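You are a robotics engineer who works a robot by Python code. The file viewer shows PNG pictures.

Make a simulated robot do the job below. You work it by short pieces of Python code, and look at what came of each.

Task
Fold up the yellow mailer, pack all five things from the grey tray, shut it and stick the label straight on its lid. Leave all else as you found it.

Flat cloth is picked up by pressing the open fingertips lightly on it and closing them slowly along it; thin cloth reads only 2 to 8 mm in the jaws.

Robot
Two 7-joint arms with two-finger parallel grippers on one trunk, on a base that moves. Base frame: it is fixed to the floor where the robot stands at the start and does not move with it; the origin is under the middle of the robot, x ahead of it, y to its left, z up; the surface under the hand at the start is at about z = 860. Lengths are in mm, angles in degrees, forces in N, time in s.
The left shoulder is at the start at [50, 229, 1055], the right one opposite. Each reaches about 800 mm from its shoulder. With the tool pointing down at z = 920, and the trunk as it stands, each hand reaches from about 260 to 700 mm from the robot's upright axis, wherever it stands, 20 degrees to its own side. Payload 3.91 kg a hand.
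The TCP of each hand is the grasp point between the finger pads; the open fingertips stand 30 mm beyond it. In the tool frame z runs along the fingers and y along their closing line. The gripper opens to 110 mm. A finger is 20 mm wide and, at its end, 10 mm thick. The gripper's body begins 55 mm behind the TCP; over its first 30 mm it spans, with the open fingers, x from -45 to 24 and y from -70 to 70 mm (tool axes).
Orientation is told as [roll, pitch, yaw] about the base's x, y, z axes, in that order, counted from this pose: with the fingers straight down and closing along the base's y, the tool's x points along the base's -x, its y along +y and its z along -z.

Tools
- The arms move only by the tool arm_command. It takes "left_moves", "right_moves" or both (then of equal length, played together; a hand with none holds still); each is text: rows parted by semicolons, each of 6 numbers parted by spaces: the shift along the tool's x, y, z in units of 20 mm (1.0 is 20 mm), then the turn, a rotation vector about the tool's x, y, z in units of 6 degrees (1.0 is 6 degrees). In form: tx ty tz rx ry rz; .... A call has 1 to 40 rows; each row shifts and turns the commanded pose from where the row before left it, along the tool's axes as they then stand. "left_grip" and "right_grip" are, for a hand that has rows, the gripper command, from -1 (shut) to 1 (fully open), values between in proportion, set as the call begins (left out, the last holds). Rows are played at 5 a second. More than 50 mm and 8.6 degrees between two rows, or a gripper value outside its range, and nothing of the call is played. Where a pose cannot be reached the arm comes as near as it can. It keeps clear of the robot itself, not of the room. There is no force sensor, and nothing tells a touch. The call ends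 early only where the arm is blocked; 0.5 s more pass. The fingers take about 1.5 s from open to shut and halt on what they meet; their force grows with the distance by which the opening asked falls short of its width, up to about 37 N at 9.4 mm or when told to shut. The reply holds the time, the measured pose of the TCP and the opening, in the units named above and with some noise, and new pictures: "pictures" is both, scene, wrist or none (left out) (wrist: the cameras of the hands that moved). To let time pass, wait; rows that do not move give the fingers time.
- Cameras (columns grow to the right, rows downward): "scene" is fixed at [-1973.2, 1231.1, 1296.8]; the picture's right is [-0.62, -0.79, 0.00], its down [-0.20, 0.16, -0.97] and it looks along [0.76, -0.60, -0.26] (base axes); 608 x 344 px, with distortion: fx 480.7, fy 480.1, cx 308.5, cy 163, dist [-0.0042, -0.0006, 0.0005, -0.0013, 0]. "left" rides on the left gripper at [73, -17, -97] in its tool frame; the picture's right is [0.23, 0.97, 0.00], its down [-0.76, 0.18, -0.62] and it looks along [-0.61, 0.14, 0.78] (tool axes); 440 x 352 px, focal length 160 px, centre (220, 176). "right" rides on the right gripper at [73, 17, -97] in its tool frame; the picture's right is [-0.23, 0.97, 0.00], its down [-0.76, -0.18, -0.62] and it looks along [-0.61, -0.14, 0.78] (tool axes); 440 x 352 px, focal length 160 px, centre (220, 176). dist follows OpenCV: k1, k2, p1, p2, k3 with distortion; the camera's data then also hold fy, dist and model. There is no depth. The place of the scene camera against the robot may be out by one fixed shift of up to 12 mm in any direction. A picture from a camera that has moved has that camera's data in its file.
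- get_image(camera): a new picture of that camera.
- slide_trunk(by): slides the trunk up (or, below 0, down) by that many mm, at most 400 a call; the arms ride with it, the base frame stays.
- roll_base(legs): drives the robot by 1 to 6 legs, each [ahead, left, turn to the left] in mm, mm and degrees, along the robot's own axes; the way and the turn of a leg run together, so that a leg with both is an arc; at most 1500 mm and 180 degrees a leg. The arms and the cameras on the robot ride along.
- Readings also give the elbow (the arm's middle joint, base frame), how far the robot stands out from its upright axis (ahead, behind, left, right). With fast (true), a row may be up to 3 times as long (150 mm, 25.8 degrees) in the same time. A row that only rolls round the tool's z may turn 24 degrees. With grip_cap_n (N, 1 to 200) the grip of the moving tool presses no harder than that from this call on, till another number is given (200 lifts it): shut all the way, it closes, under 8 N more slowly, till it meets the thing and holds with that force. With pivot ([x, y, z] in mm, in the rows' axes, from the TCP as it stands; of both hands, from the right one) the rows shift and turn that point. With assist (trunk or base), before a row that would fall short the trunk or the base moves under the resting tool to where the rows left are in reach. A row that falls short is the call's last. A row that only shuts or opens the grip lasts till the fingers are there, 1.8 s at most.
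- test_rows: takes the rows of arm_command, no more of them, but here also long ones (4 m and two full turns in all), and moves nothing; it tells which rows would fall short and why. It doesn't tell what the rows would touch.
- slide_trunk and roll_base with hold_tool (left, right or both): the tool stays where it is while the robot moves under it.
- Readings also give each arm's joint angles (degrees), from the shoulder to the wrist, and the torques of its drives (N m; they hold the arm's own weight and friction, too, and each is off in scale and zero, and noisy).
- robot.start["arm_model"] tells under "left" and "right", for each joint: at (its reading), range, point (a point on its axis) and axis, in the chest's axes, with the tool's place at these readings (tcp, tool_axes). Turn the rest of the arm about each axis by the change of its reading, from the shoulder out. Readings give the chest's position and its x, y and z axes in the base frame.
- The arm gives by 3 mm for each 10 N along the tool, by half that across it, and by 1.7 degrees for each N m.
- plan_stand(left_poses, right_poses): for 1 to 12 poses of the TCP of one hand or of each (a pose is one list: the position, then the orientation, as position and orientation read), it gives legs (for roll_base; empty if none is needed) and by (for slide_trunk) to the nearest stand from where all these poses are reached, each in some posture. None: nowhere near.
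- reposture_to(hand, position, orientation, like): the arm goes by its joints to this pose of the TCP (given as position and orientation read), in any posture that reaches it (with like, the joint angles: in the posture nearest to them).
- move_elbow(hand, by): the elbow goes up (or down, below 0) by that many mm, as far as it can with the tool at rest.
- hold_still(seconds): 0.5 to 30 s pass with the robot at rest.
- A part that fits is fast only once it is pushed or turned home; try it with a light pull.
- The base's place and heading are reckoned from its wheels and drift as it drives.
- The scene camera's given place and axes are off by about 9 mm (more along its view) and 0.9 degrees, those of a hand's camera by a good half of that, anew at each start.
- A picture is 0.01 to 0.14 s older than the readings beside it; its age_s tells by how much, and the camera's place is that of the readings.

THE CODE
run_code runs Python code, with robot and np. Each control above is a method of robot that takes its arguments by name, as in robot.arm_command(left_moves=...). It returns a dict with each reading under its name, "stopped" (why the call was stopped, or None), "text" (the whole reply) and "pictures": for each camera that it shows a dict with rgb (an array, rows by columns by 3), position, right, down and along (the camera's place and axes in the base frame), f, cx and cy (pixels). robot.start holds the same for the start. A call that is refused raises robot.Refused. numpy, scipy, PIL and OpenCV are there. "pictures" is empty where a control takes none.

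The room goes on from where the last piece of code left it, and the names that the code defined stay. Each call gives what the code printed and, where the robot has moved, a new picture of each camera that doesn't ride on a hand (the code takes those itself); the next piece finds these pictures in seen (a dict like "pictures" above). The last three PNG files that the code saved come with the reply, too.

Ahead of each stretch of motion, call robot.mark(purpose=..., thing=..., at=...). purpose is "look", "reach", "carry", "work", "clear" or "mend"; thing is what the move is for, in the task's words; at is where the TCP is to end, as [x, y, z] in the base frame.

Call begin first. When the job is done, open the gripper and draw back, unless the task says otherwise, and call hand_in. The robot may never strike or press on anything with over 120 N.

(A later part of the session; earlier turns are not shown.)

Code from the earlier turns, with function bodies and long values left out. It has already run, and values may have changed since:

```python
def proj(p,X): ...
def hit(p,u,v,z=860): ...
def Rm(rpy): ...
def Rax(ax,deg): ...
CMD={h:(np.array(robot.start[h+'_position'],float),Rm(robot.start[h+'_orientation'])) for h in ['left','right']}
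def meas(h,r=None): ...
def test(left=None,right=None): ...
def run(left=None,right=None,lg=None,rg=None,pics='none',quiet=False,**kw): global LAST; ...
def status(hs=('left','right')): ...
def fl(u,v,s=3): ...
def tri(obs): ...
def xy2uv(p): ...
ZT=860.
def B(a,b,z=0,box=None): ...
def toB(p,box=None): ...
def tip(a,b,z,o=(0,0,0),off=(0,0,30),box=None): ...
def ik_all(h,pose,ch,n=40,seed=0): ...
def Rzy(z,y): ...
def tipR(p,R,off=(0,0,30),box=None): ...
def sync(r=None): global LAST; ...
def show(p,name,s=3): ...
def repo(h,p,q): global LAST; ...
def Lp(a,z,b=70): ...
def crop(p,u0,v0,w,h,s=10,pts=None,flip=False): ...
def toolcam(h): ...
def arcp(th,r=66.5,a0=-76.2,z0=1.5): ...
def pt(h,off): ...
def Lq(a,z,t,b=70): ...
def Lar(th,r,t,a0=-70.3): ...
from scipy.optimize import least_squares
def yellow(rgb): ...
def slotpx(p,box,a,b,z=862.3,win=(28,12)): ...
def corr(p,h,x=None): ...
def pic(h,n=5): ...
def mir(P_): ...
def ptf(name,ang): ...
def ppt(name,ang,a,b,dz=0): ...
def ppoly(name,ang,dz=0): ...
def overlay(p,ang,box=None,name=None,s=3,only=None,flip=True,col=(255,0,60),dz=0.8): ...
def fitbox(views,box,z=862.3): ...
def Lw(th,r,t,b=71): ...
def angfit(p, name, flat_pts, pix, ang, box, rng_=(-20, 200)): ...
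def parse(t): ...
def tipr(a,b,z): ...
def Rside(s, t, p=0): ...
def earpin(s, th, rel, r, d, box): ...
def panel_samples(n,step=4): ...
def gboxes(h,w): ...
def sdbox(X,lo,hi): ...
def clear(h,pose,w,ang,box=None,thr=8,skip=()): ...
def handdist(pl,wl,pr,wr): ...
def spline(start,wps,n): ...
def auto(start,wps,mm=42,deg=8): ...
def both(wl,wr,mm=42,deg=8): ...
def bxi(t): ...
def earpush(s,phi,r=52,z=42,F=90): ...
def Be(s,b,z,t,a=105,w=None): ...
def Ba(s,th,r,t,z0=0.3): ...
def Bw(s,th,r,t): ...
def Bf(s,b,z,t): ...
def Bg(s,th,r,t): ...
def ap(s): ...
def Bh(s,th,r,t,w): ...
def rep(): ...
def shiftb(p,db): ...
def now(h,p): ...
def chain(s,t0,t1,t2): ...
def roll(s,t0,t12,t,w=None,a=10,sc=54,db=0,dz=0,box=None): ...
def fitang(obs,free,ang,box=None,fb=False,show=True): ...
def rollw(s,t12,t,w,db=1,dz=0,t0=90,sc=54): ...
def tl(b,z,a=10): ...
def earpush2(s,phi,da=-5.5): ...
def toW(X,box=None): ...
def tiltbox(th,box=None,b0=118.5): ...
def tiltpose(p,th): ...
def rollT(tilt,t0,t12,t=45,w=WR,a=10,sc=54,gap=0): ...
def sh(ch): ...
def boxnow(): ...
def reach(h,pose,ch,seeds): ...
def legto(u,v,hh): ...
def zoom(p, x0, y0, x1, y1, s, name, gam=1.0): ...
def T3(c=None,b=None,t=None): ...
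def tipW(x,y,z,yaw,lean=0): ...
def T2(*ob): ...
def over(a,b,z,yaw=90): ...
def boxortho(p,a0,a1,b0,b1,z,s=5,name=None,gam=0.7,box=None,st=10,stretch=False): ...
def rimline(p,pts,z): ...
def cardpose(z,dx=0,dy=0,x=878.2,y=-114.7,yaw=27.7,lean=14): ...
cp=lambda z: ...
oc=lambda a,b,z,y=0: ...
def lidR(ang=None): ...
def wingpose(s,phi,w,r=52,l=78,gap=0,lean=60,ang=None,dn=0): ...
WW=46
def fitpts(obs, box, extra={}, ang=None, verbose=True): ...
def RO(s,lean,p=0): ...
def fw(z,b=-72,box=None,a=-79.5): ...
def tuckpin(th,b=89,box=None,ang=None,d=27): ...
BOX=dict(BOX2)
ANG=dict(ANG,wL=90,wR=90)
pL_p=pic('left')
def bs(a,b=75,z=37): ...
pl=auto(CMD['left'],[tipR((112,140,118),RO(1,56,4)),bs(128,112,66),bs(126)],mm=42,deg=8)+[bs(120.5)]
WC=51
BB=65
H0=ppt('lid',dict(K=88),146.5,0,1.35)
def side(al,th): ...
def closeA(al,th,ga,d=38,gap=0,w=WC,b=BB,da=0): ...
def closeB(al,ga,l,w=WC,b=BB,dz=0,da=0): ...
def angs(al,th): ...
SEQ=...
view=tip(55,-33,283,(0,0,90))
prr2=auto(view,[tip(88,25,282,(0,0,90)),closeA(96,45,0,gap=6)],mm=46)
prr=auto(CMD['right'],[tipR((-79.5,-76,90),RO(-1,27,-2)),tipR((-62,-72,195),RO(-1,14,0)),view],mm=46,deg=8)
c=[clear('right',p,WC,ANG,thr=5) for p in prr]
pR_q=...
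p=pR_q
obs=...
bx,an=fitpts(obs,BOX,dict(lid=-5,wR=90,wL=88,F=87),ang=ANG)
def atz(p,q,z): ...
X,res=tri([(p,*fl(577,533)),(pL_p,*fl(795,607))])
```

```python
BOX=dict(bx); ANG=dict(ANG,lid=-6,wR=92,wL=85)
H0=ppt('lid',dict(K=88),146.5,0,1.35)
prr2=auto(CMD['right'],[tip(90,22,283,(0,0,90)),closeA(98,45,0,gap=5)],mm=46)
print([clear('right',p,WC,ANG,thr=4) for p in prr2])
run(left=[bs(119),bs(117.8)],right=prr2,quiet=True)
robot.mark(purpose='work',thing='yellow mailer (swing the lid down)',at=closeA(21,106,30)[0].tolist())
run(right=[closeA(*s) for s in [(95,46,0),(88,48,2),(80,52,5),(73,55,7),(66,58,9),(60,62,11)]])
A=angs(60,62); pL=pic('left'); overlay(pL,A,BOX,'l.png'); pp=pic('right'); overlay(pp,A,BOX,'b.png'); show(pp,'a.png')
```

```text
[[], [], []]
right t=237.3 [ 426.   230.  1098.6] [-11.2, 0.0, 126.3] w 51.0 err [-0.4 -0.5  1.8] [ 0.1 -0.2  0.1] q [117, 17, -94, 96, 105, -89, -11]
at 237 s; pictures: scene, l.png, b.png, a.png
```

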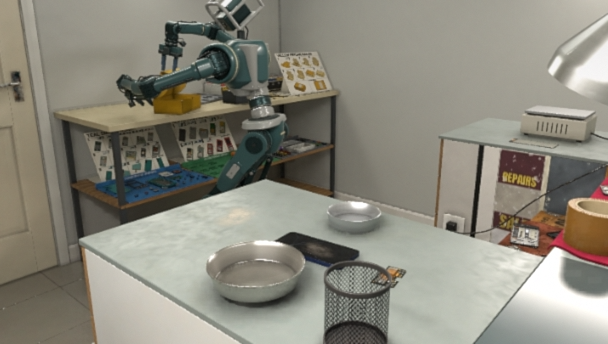

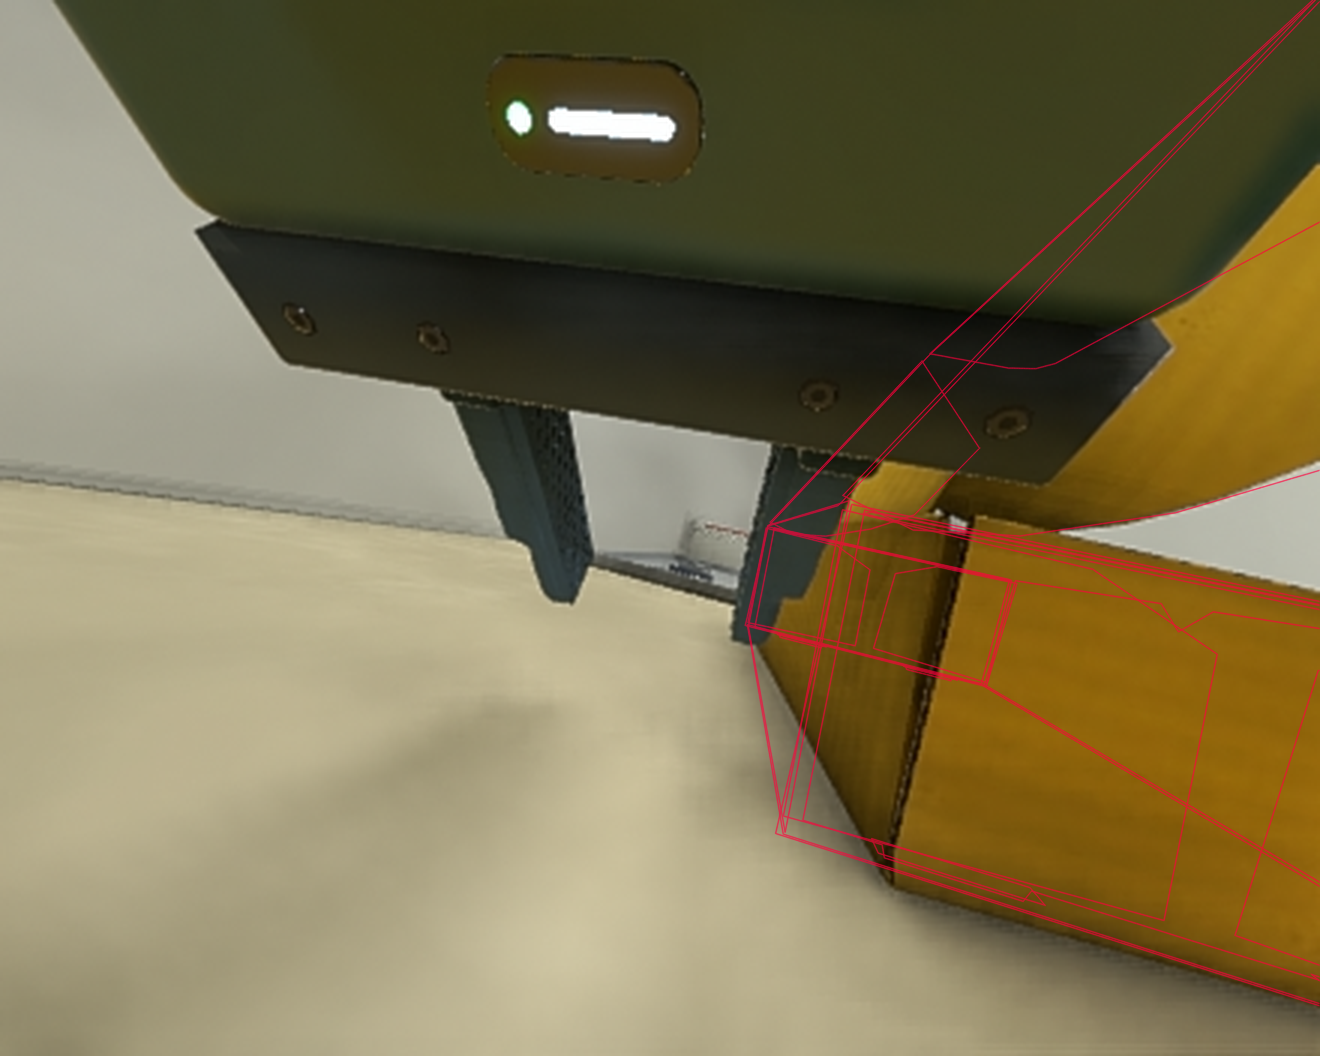

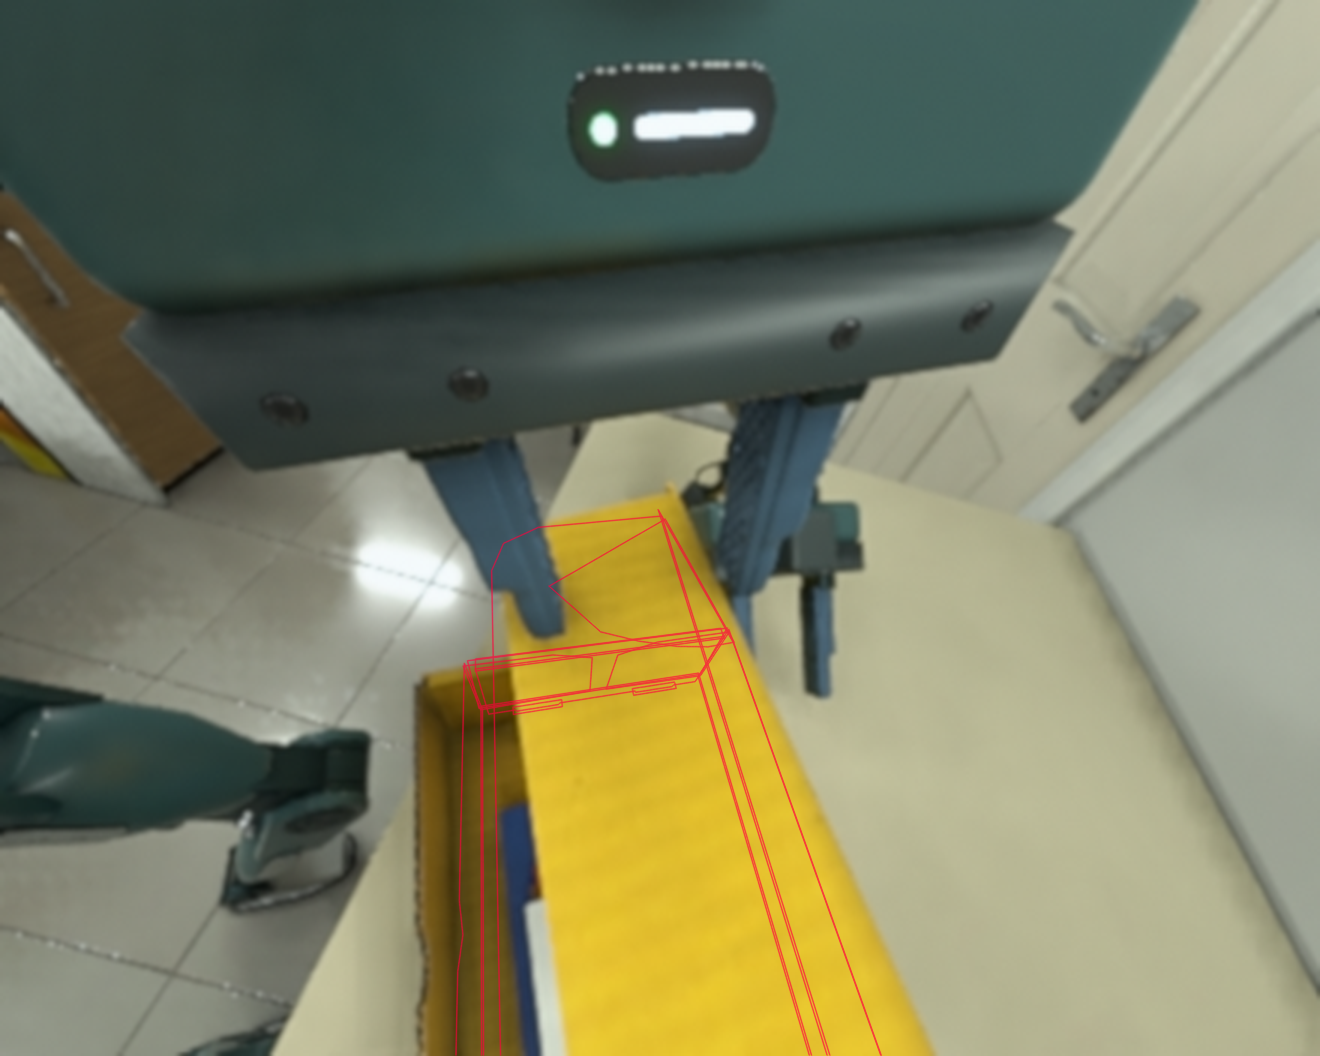

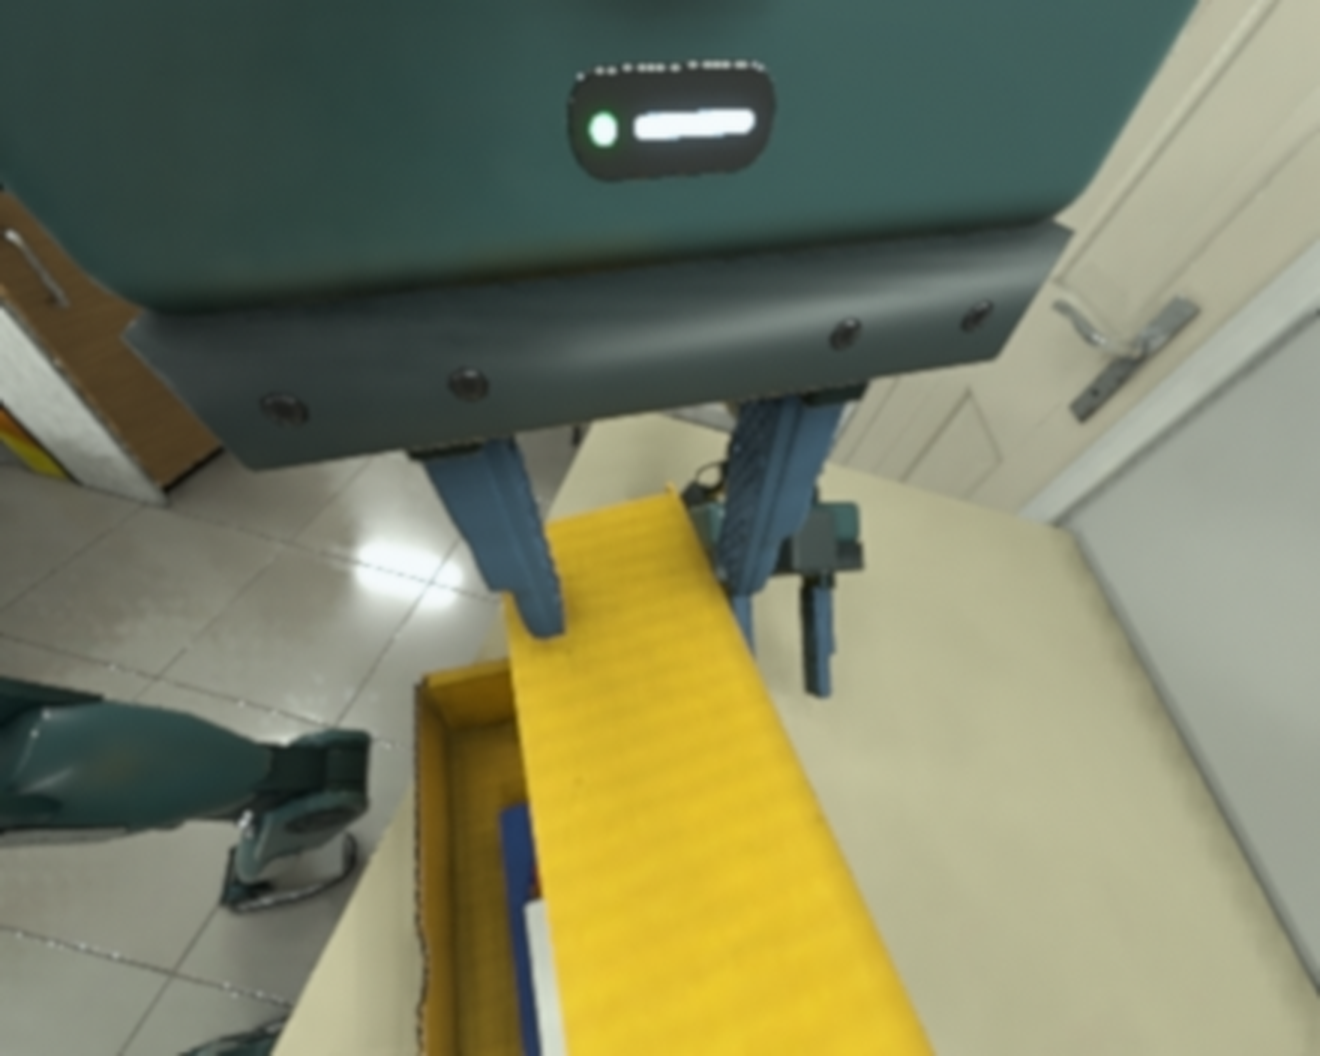

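```python
pL_r=pic('left',10); pR_r=pp
obs=[(pp,(418,684),'F',(-146,115,0)),(pp,(447,728),'base',(-74.8,109,1.4)),(pp,(427,965),'F',(-136,0,0)),(pp,(670,484),'lid',(294,107,-1.4)),
     (pL,(891,886),'base',(77.5,120,-1.3)),(pL,(977,517),'base',(77.5,120,71)),(pL,(750,640),'base',(78,-118,-1.3))]
bx,an=fitpts(obs,BOX,dict(lid=22),ang=angs(68,62))
an['T']=66
overlay(pp,an,bx,'b.png'); overlay(pL_r,an,bx,'l.png'); _=zoom(pL_r,850,380,1320,640,3,'a.png',0.7)
print(xy2uv(B(-80,119,0,bx)))
```

```text
fit [467.5 178.1  39.8  23. ] rel [-13.1  -1.5   0. ] 3.6 res [-1.   0.8 -0.8 -2.1  0.6 -0.5 -0.3 -1.2  0.7 -3.5 -0.3 -0.4 -0.9  3.4]
[366.0033341  150.12324828 860.        ]
at 237 s; pictures: b.png, l.png, a.png
```

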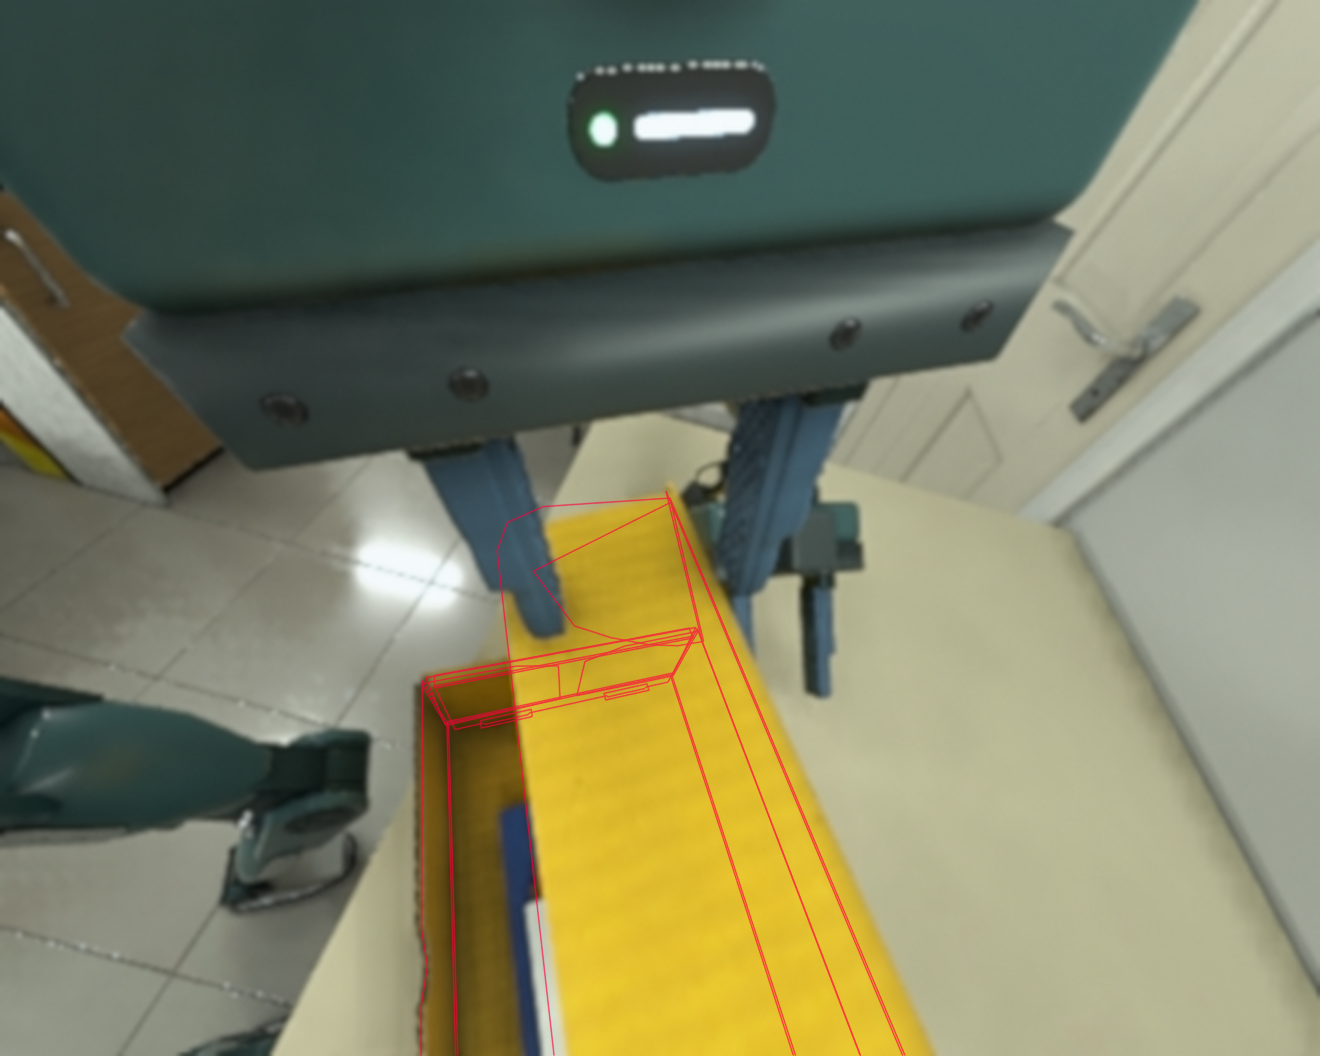

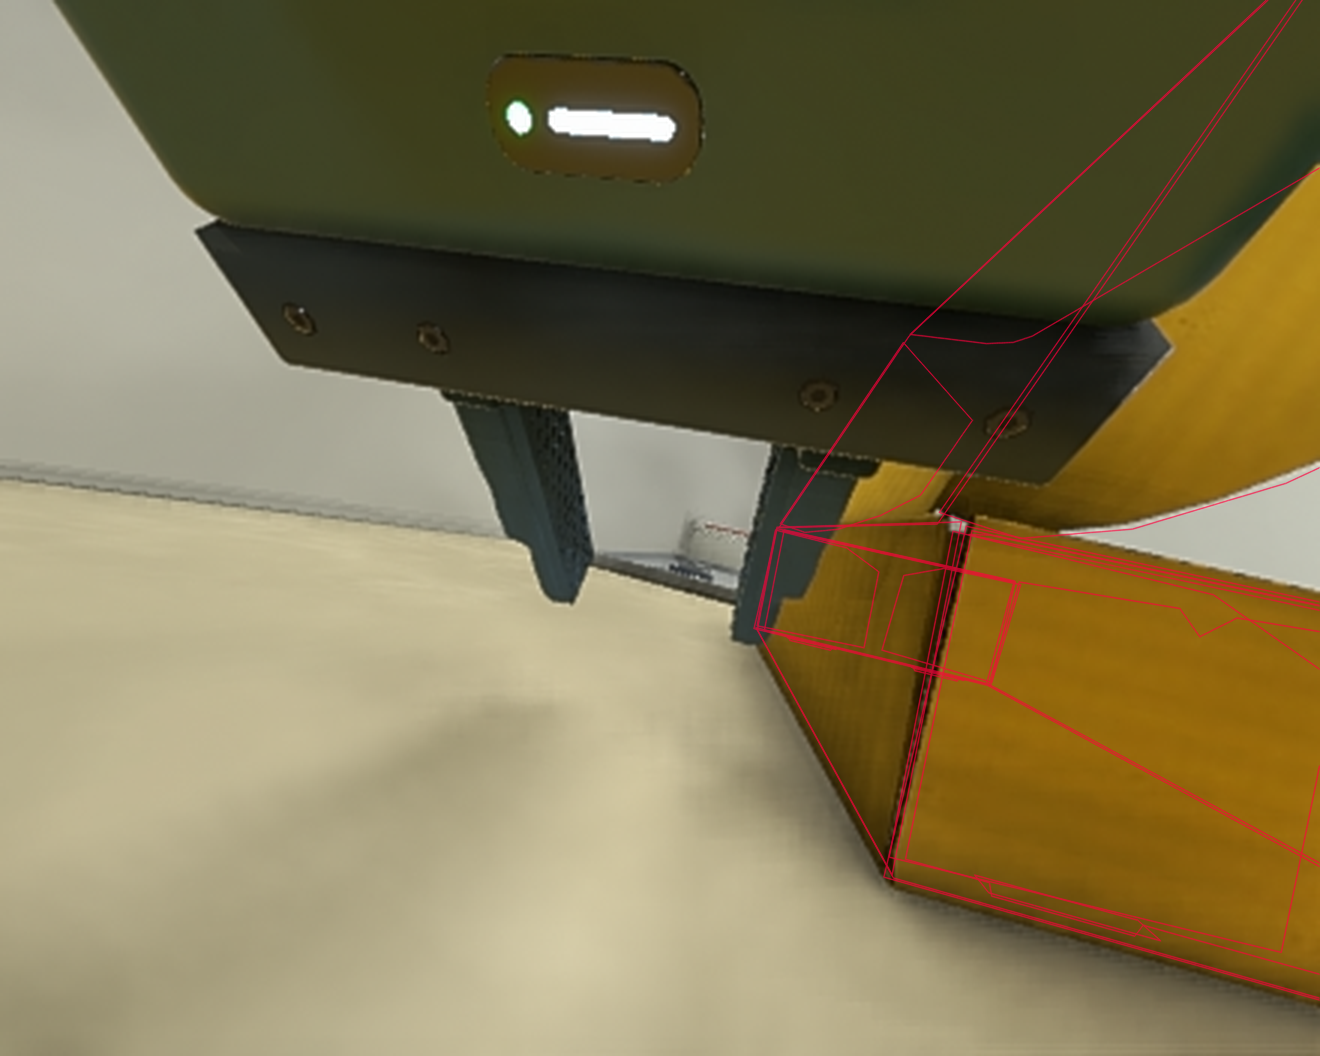

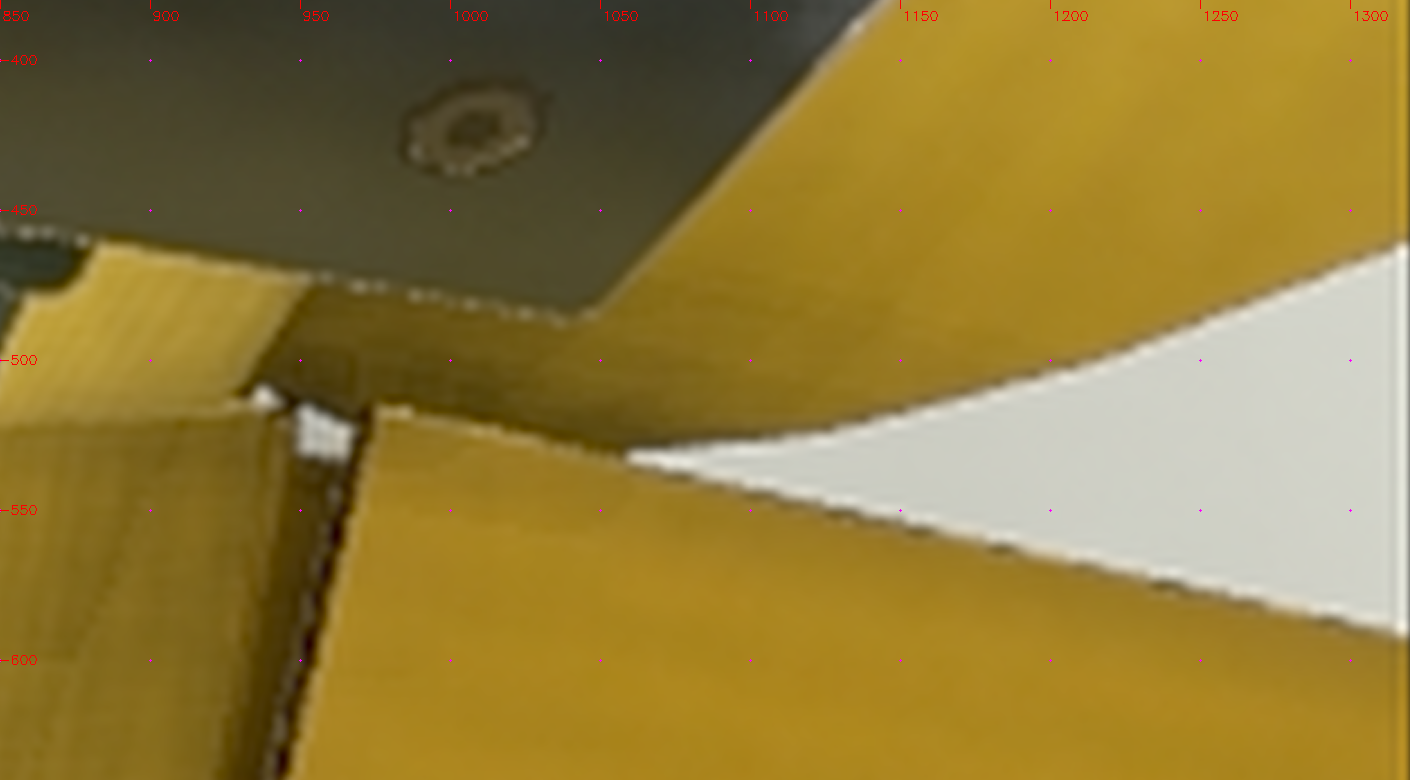

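```python
BOX3=dict(BOX); BOX=dict(bx)
Af=pt('right',(0,WC/2+10,30)); Ap=pt('right',(0,WC/2,30)); print(Af,Ap)
for th in (66,70,74,78):
    L,T,Nl,Nt,C=side(69,th); print(th,[(round((X-C)@T,1),round((X-C)@Nt-2.7,1)) for X in (Af,Ap)])
def wingpush(al,phi,l=92,w=40,gap=0,lean=56):
    p=ppt('wL',dict(angs(al,60),wL=phi),146.5+l,106+w,-1.35-gap)
    return tipR(p,RO(1,lean,0),(-9,-(WW/2+(5 if phi<=90 else 0)),30))
w0=wingpush(70,85,gap=14); w1=wingpush(70,91); w2=wingpush(69,97)
cur=toB(CMD['left'][0]+CMD['left'][1]@[0,0,30]); print(cur)
pl=auto(CMD['left'],[tipR((cur[0]-4,122,76),RO(1,53,1)),tipR((75,140,118),RO(1,55,0)),w0],mm=44)+[w1,w2]
A=dict(angs(70,62),wL=85)
for p in pl: print(toB(p[0]+p[1]@[0,0,30]).round(0),clear('left',p,46,A,thr=5),handdist(p,46,CMD['right'],WC))
SEQ2=[(69,57,11),(63,60,11),(57,64,13),(51,69,15),(46,75,18)]
for s in SEQ2: print(s,clear('left',wingpush(s[0],97),46,dict(angs(*s[:2]),wL=97),thr=5),handdist(wingpush(s[0],97),46,closeA(*s),WC),toB(closeA(*s)[0]).round(0))
print(toB(CMD['right'][0]).round(0))
```

```text
[-27.63209409  68.19014183 202.27602587] [-17.84079034  67.59208453 204.21836938]
66 [(np.float64(51.6), np.float64(-12.6)), (np.float64(42.0), np.float64(-10.2))]
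70 [(np.float64(52.2), np.float64(-9.0)), (np.float64(42.4), np.float64(-7.3))]
74 [(np.float64(52.5), np.float64(-5.4)), (np.float64(42.6), np.float64(-4.3))]
78 [(np.float64(52.6), np.float64(-1.7)), (np.float64(42.6), np.float64(-1.3))]
[135.47163355  68.12617832  37.        ]
[140.  93.  51.] [] 100.3
[135. 118.  72.] [] 103.9
[113. 132.  92.] [] 105.0
[ 83. 139. 113.] [] 109.2
[ 55. 136. 130.] [] 91.7
[ 39. 130. 138.] [] 76.7
[ 33. 112. 137.] [('lid', 'f+0', 3.2), ('wL', 'f+0', 3.2), ('wL', 'f-0', -1.9)] 65.2
[ 31. 107. 136.] [('lid', 'f+0', 0.3), ('wL', 'f+0', 0.1), ('wL', 'f-0', -4.3)] 63.1
(69, 57, 11) [('lid', 'f+0', 1.1), ('wL', 'f+0', 1.1), ('wL', 'f-0', 1.3)] 77.9 [  7.  65. 258.]
(63, 60, 11) [('lid', 'f+0', -0.6), ('wL', 'f+0', -0.5), ('wL', 'f-0', 1.3)] 77.6 [ -8.  65. 245.]
(57, 64, 13) [('lid', 'f+0', -1.8), ('wL', 'f+0', -1.9), ('wL', 'f-0', 1.5)] 73.6 [-23.  65. 230.]
(51, 69, 15) [('lid', 'f+0', -2.8), ('wL', 'f+0', -2.9), ('wL', 'f-0', 1.4)] 69.7 [-36.  65. 213.]
(46, 75, 18) [('lid', 'f+0', -1.8), ('wL', 'f+0', -2.0), ('wL', 'f-0', 1.3)] 66.4 [-45.  65. 198.]
[  2.  67. 237.]
at 237 s; pictures: none, as the robot has not moved
```

```python
def wingpush(al,phi,l=92,w=42,gap=0,lean=56):
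    p=ppt('wL',dict(angs(al,60),wL=phi),146.5+l,106+w,-1.35-gap-0.7)
    return tipR(p,RO(1,lean,0),(-9,0,30))
w0=wingpush(70,85,gap=14); w1=wingpush(70,91); w2=wingpush(69,98)
pl=auto(CMD['left'],[tipR((cur[0]-6,122,76),RO(1,53,1)),tipR((62,140,118),RO(1,55,0)),w0],mm=44)+[w1,w2]
c=[clear('left',p,46 if i<2 else 20 if i<3 else 0,A,thr=5) for i,p in enumerate(pl)]; print(c)
D=42
rr=[closeA(69,t,11,d=D,b=67) for t in (74,67,60)]
if not any(c[:-2]):
    robot.mark(purpose='mend',thing='yellow mailer (press left wing inside the side wall)',at=w2[0].tolist())
    run(left=pl,right=rr,lg=0)
    A=dict(angs(69,60),wL=98); pL=pic('left'); overlay(pL,A,BOX,'l.png'); pp=pic('right'); overlay(pp,A,BOX,'b.png'); _=zoom(pL,450,550,1150,1000,2,'a.png',0.7)
```

```text
[[], [], [], [], [], [], [('wL', 'f+0', -1.4), ('wL', 'f-0', -2.3)], [('wL', 'f+0', -4.2), ('wL', 'f-0', -4.2)]]
left t=239.2 [ 388.2  283.1 1011. ] [0.1, -56.2, -50.3] w 0.1 err [ 0.2 -0.7 -1. ] [-0.1 -0.2 -0. ] q [69, 50, -67, 112, 109, -52, -36]
right t=239.2 [ 426.5  230.5 1116.2] [-11.1, -0.1, 129.7] w 51.0 err [-0.1 -0.8 -0.3] [ 0.1 -0.  -0.1] q [118, 18, -92, 95, 106, -91, -16]
at 239 s; pictures: scene, l.png, b.png, a.png
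```

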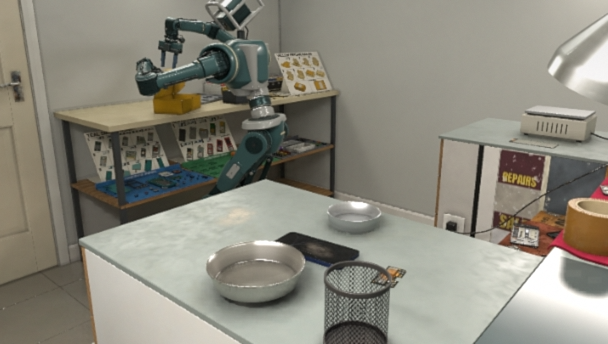

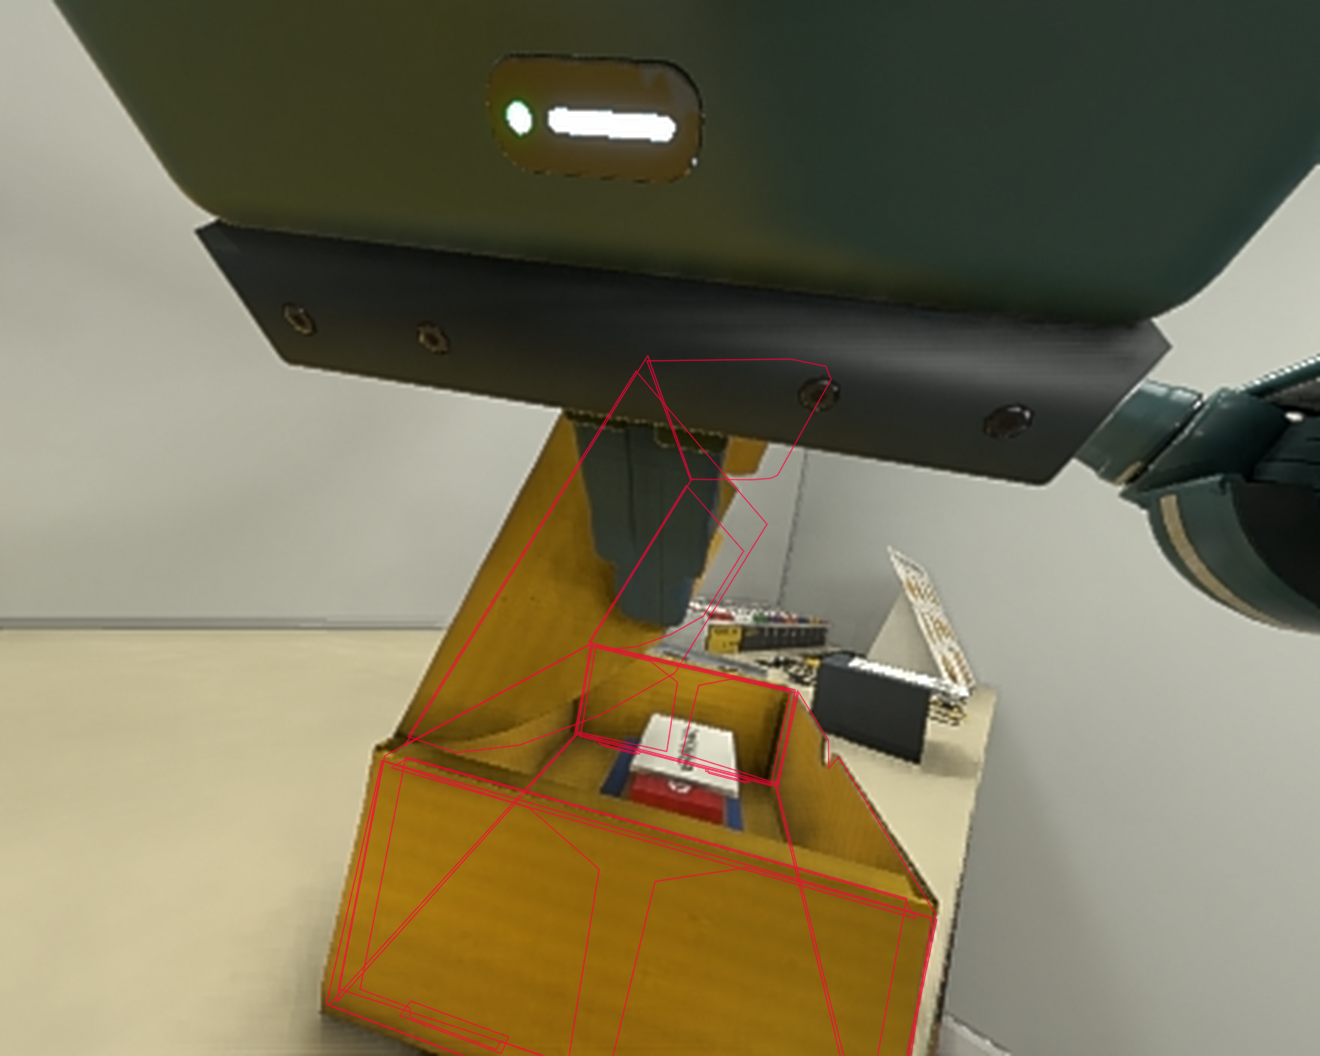

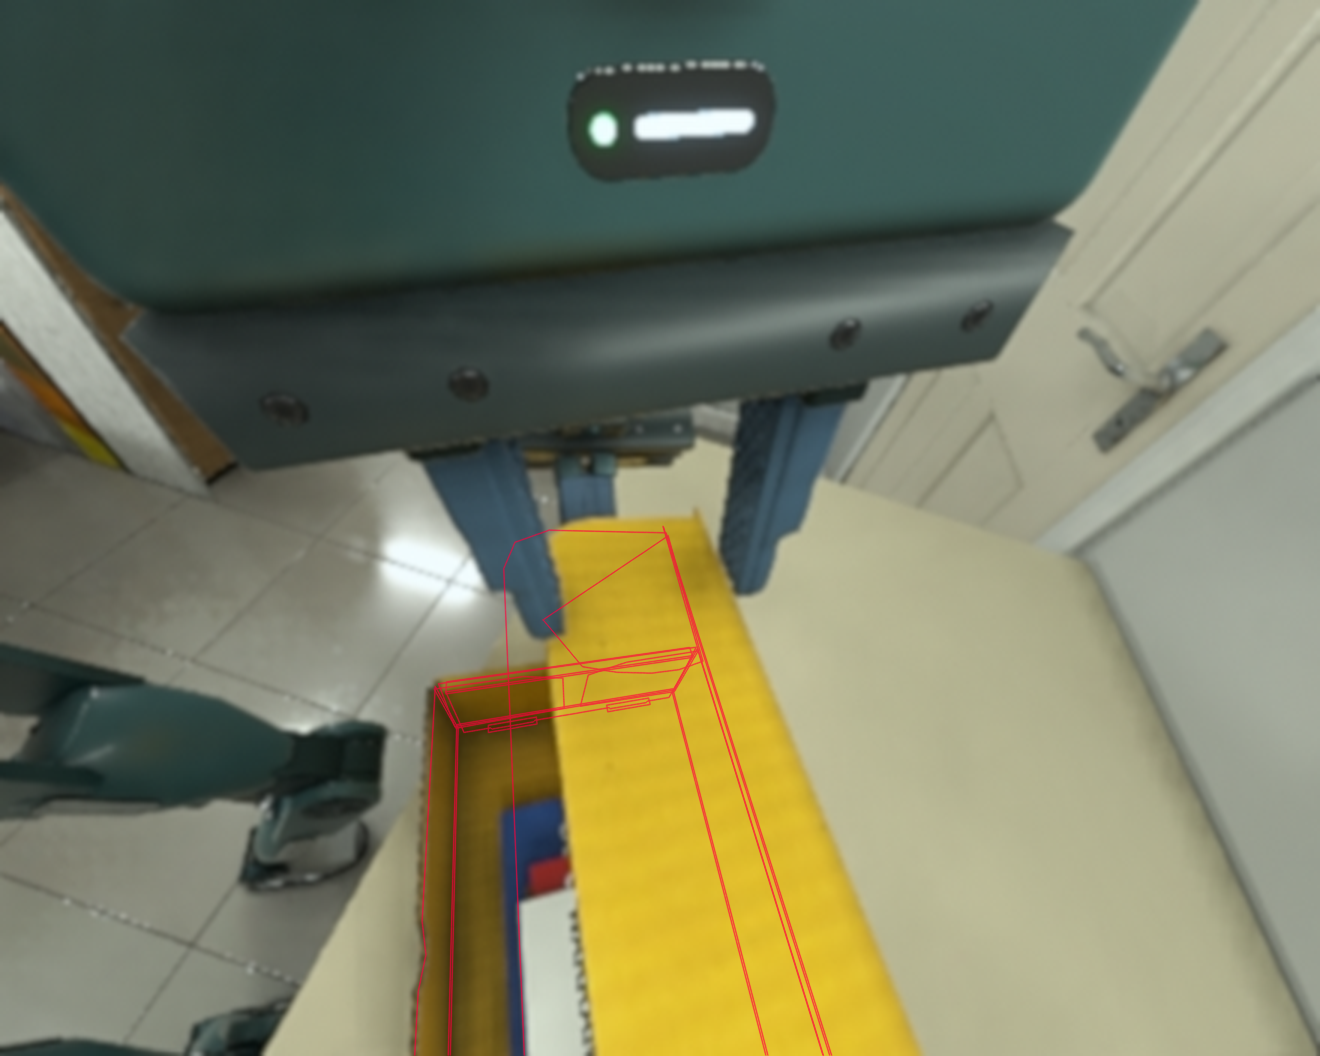

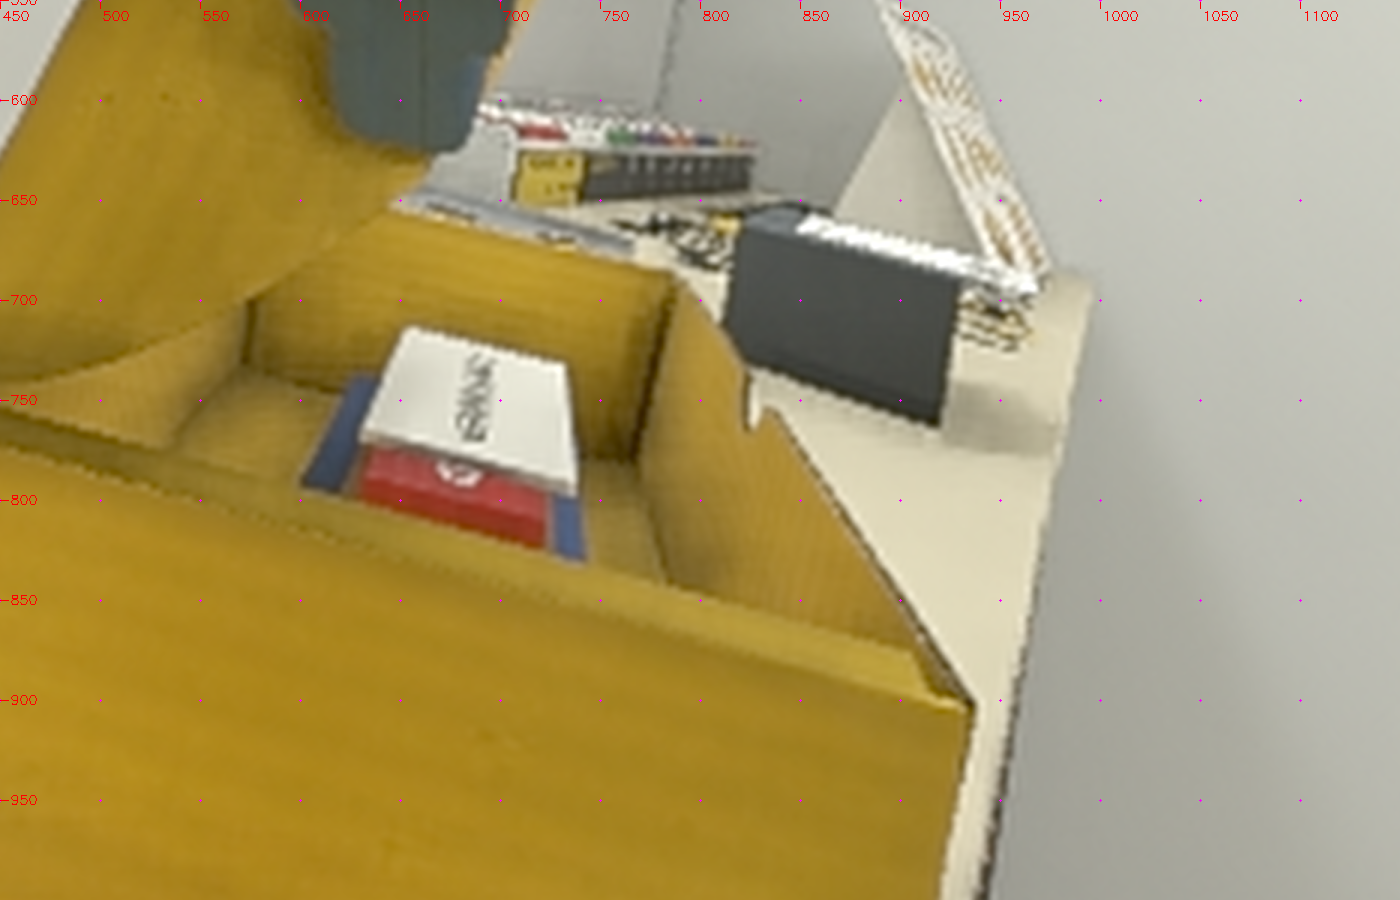

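```python
pL_s,pR_s=pL,pp
def edgefit(pts,lines,box,extra,ang):
    ks=list(extra)
    def mk(x): return dict(O=np.array([x[0],x[1],ZT]),th=x[2]),dict(ang,**dict(zip(ks,x[3:])))
    def r(x):
        bx,an=mk(x); o=[proj(p,toW(ppt(n,an,*q),bx))[0]-fl(*uv) for p,uv,n,q in pts]
        for p,uvs,n,q0,q1 in lines:
            a,b=[toW(ppt(n,an,*q),bx)-p['position'] for q in (q0,q1)]; nn=np.cross(a,b); l=np.array([nn@p['right'],nn@p['down'],nn@p['along']*p['f']]); l/=np.hypot(*l[:2])
            o.append(np.array([l@[fl(*uv)[0]-p['cx'],fl(*uv)[1]-p['cy'],1] for uv in uvs]))
        return np.concatenate(o)
    s=least_squares(r,[*box['O'][:2],box['th'],*extra.values()],loss='soft_l1'); bx,an=mk(s.x)
    print('fit',s.x.round(1),'rel',toB(bx['O']).round(1),round(bx['th']-BOX['th'],1),'alpha',round(180-an['K']-an['lid'],1),'res',s.fun.round(1)); return bx,an
pts=[(pp,(430,690),'F',(-146,115,0)),(pp,(424,945),'F',(-136,0,0)),(pp,(697,513),'lid',(294,106,-1.4)),(pL,(324,1012),'base',(77.5,120,-1.3)),(pL,(936,903),'base',(-79,118,71)),(pL,(573,732),'base',(74.8,-109,1.4)),(pL,(767,780),'base',(-74.8,-109,1.4))]
lines=[(pp,[(549,650),(597,1050)],'T',(356,80,-1.3),(356,-80,-1.3)),(pp,[(740,615),(918,1050)],'lid',(294,100,-1.4),(294,-100,-1.4)),(pL,[(400,730),(556,415)],'lid',(150,107.3,-1.4),(290,107.3,-1.4))]
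bx,an=edgefit(pts,lines,BOX,dict(lid=17,T=55),dict(angs(74,55),wL=95))
L,T,Nl,Nt,C=side(180-88-an['lid'],an['T'])
for off in ((0,WC/2+10,30),(0,WC/2,30)):
    m=meas('right'); X=toB(m[0]+m[1]@np.array(off,float),bx); print(round((X-C)@T,1),round((X-C)@Nt-2.7,1))
overlay(pp,an,bx,'b.png'); overlay(pL,an,bx,'l.png')
pts=[(pR_r,(418,684),'F',(-146,115,0)),(pR_r,(427,965),'F',(-136,0,0)),(pR_r,(670,484),'lid',(294,106,-1.4)),(pL_r,(891,886),'base',(77.5,120,-1.3)),(pL_r,(750,640),'base',(78,-118,-1.3))]
lines=[(pR_r,[(507,630),(565,1050)],'T',(356,80,-1.3),(356,-80,-1.3)),(pR_r,[(750,655),(932,1050)],'lid',(294,100,-1.4),(294,-100,-1.4))]
_=edgefit(pts,lines,BOX,dict(lid=23,T=75),angs(69,75))
```

```text
fit [469.9 177.6  40.5  17.9  79.2] rel [ 1.5 -2.   0. ] 0.7 alpha 74.1 res [-1.1 -0.7 -1.1 -6.1 -1.5 -2.   1.7 -1.3  0.  -1.9  0.3 -1.  -1.5 -1.8
  0.8  0.5 -0.  -1.1 -1.3 -3.1]
63.8 9.3
53.8 10.3
fit [468.1 178.5  40.2  22.5  72. ] rel [ 0.7 -0.1  0. ] 0.4 alpha 69.5 res [-0.8  0.3 -0.  -1.  -1.5 -1.4 -0.1 -4.3 -0.1  3.5  1.4  0.2 -0.3 -1.9]
at 239 s; pictures: b.png, l.png
```

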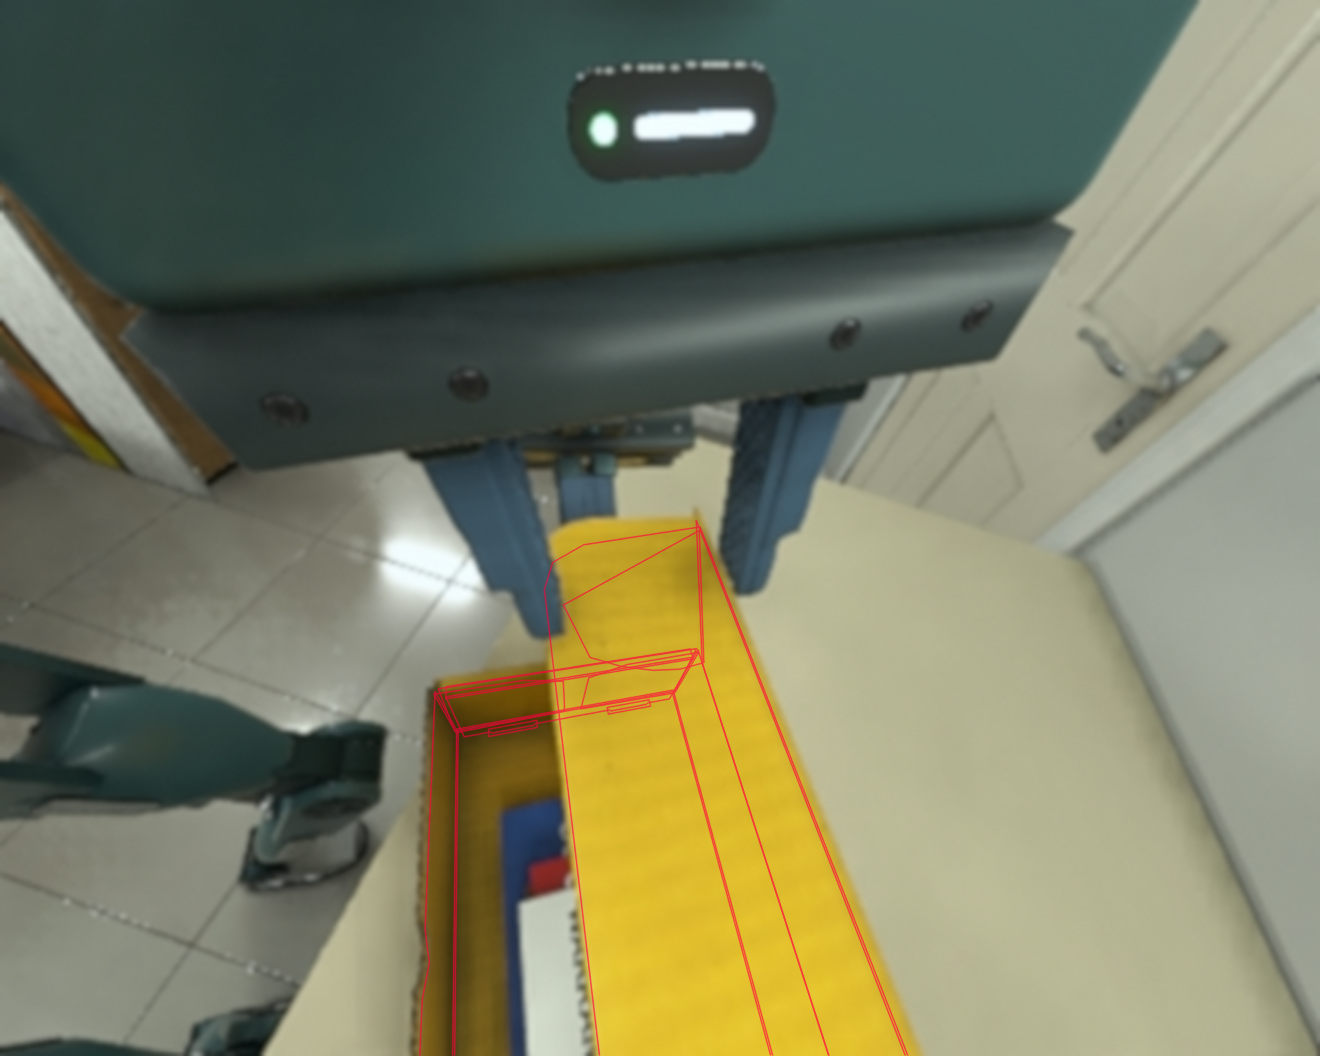

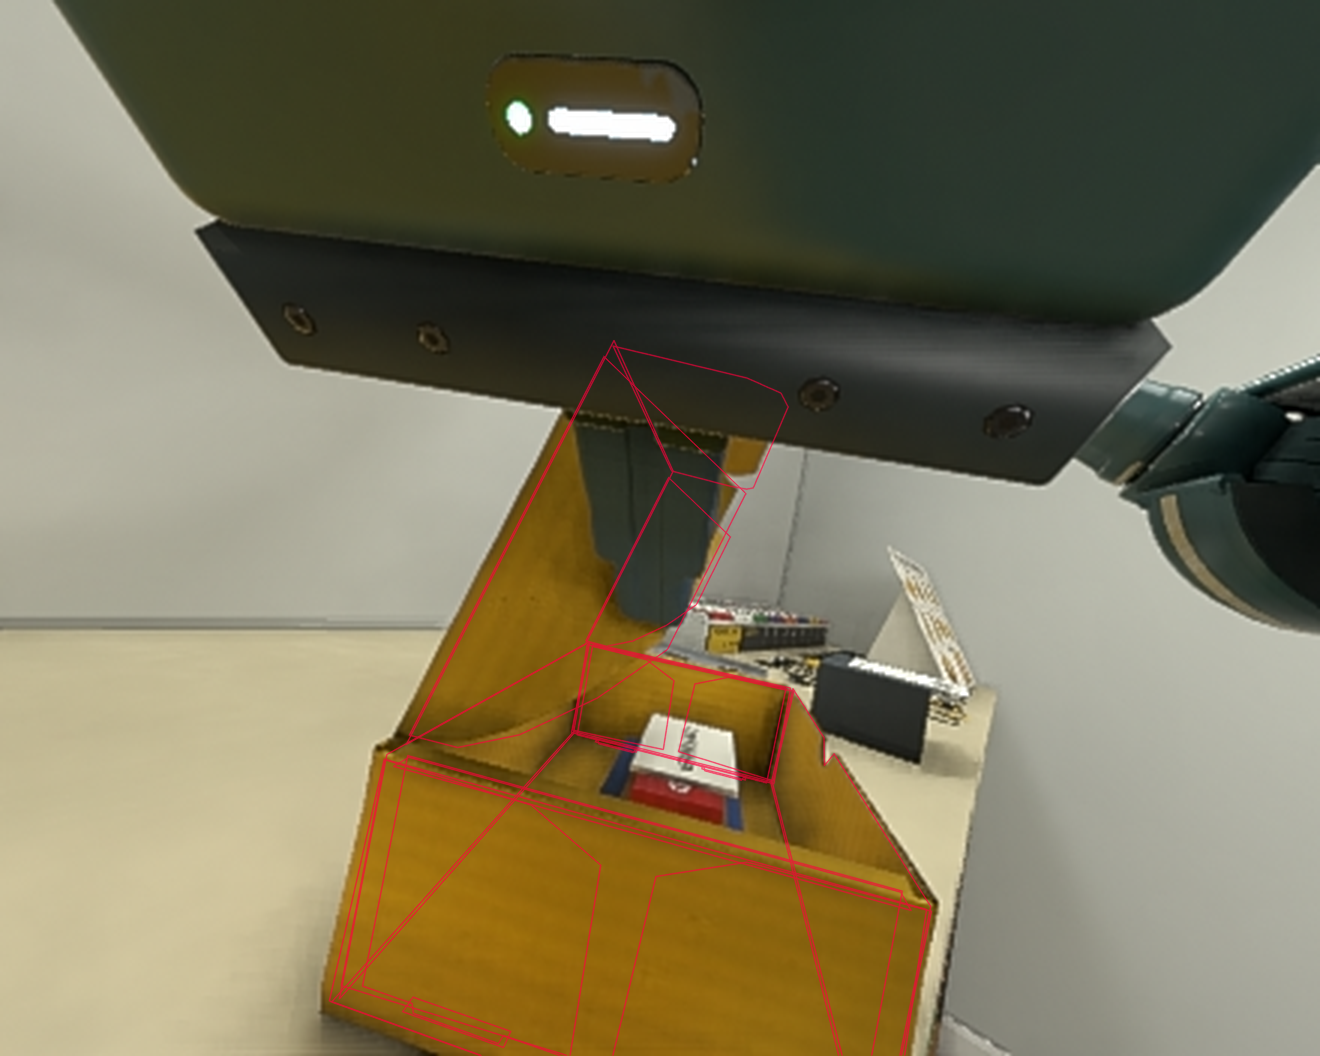

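```python
import inspect
status()
print(BOX,bx,ANG)
```

```text
left t=239.2 [ 388.2  283.1 1011. ] [0.1, -56.2, -50.3] w 0.1 err [ 0.2 -0.7 -1. ] [-0.1 -0.2 -0. ] q [69, 50, -67, 112, 109, -52, -36]
right t=239.2 [ 426.5  230.5 1116.2] [-11.1, -0.1, 129.7] w 51.0 err [-0.1 -0.8 -0.3] [ 0.1 -0.  -0.1] q [118, 18, -92, 95, 106, -91, -16]
{'O': array([467.50620932, 178.12636469, 860.        ]), 'th': np.float64(39.79530988757016)} {'O': array([469.90330112, 177.55383578, 860.        ]), 'th': np.float64(40.5068204169027)} {'F': 87, 'eFL': 90, 'eKL': 90, 'eKR': 90, 'K': 88, 'oL': 90, 'sL': 90, 'iL': 90, 'eFR': 90, 'oR': 90, 'sR': 90, 'iR': 90, 'lid': -6, 'wR': 92, 'T': 45, 'wL': 85}
at 239 s; pictures: none, as the robot has not moved
```

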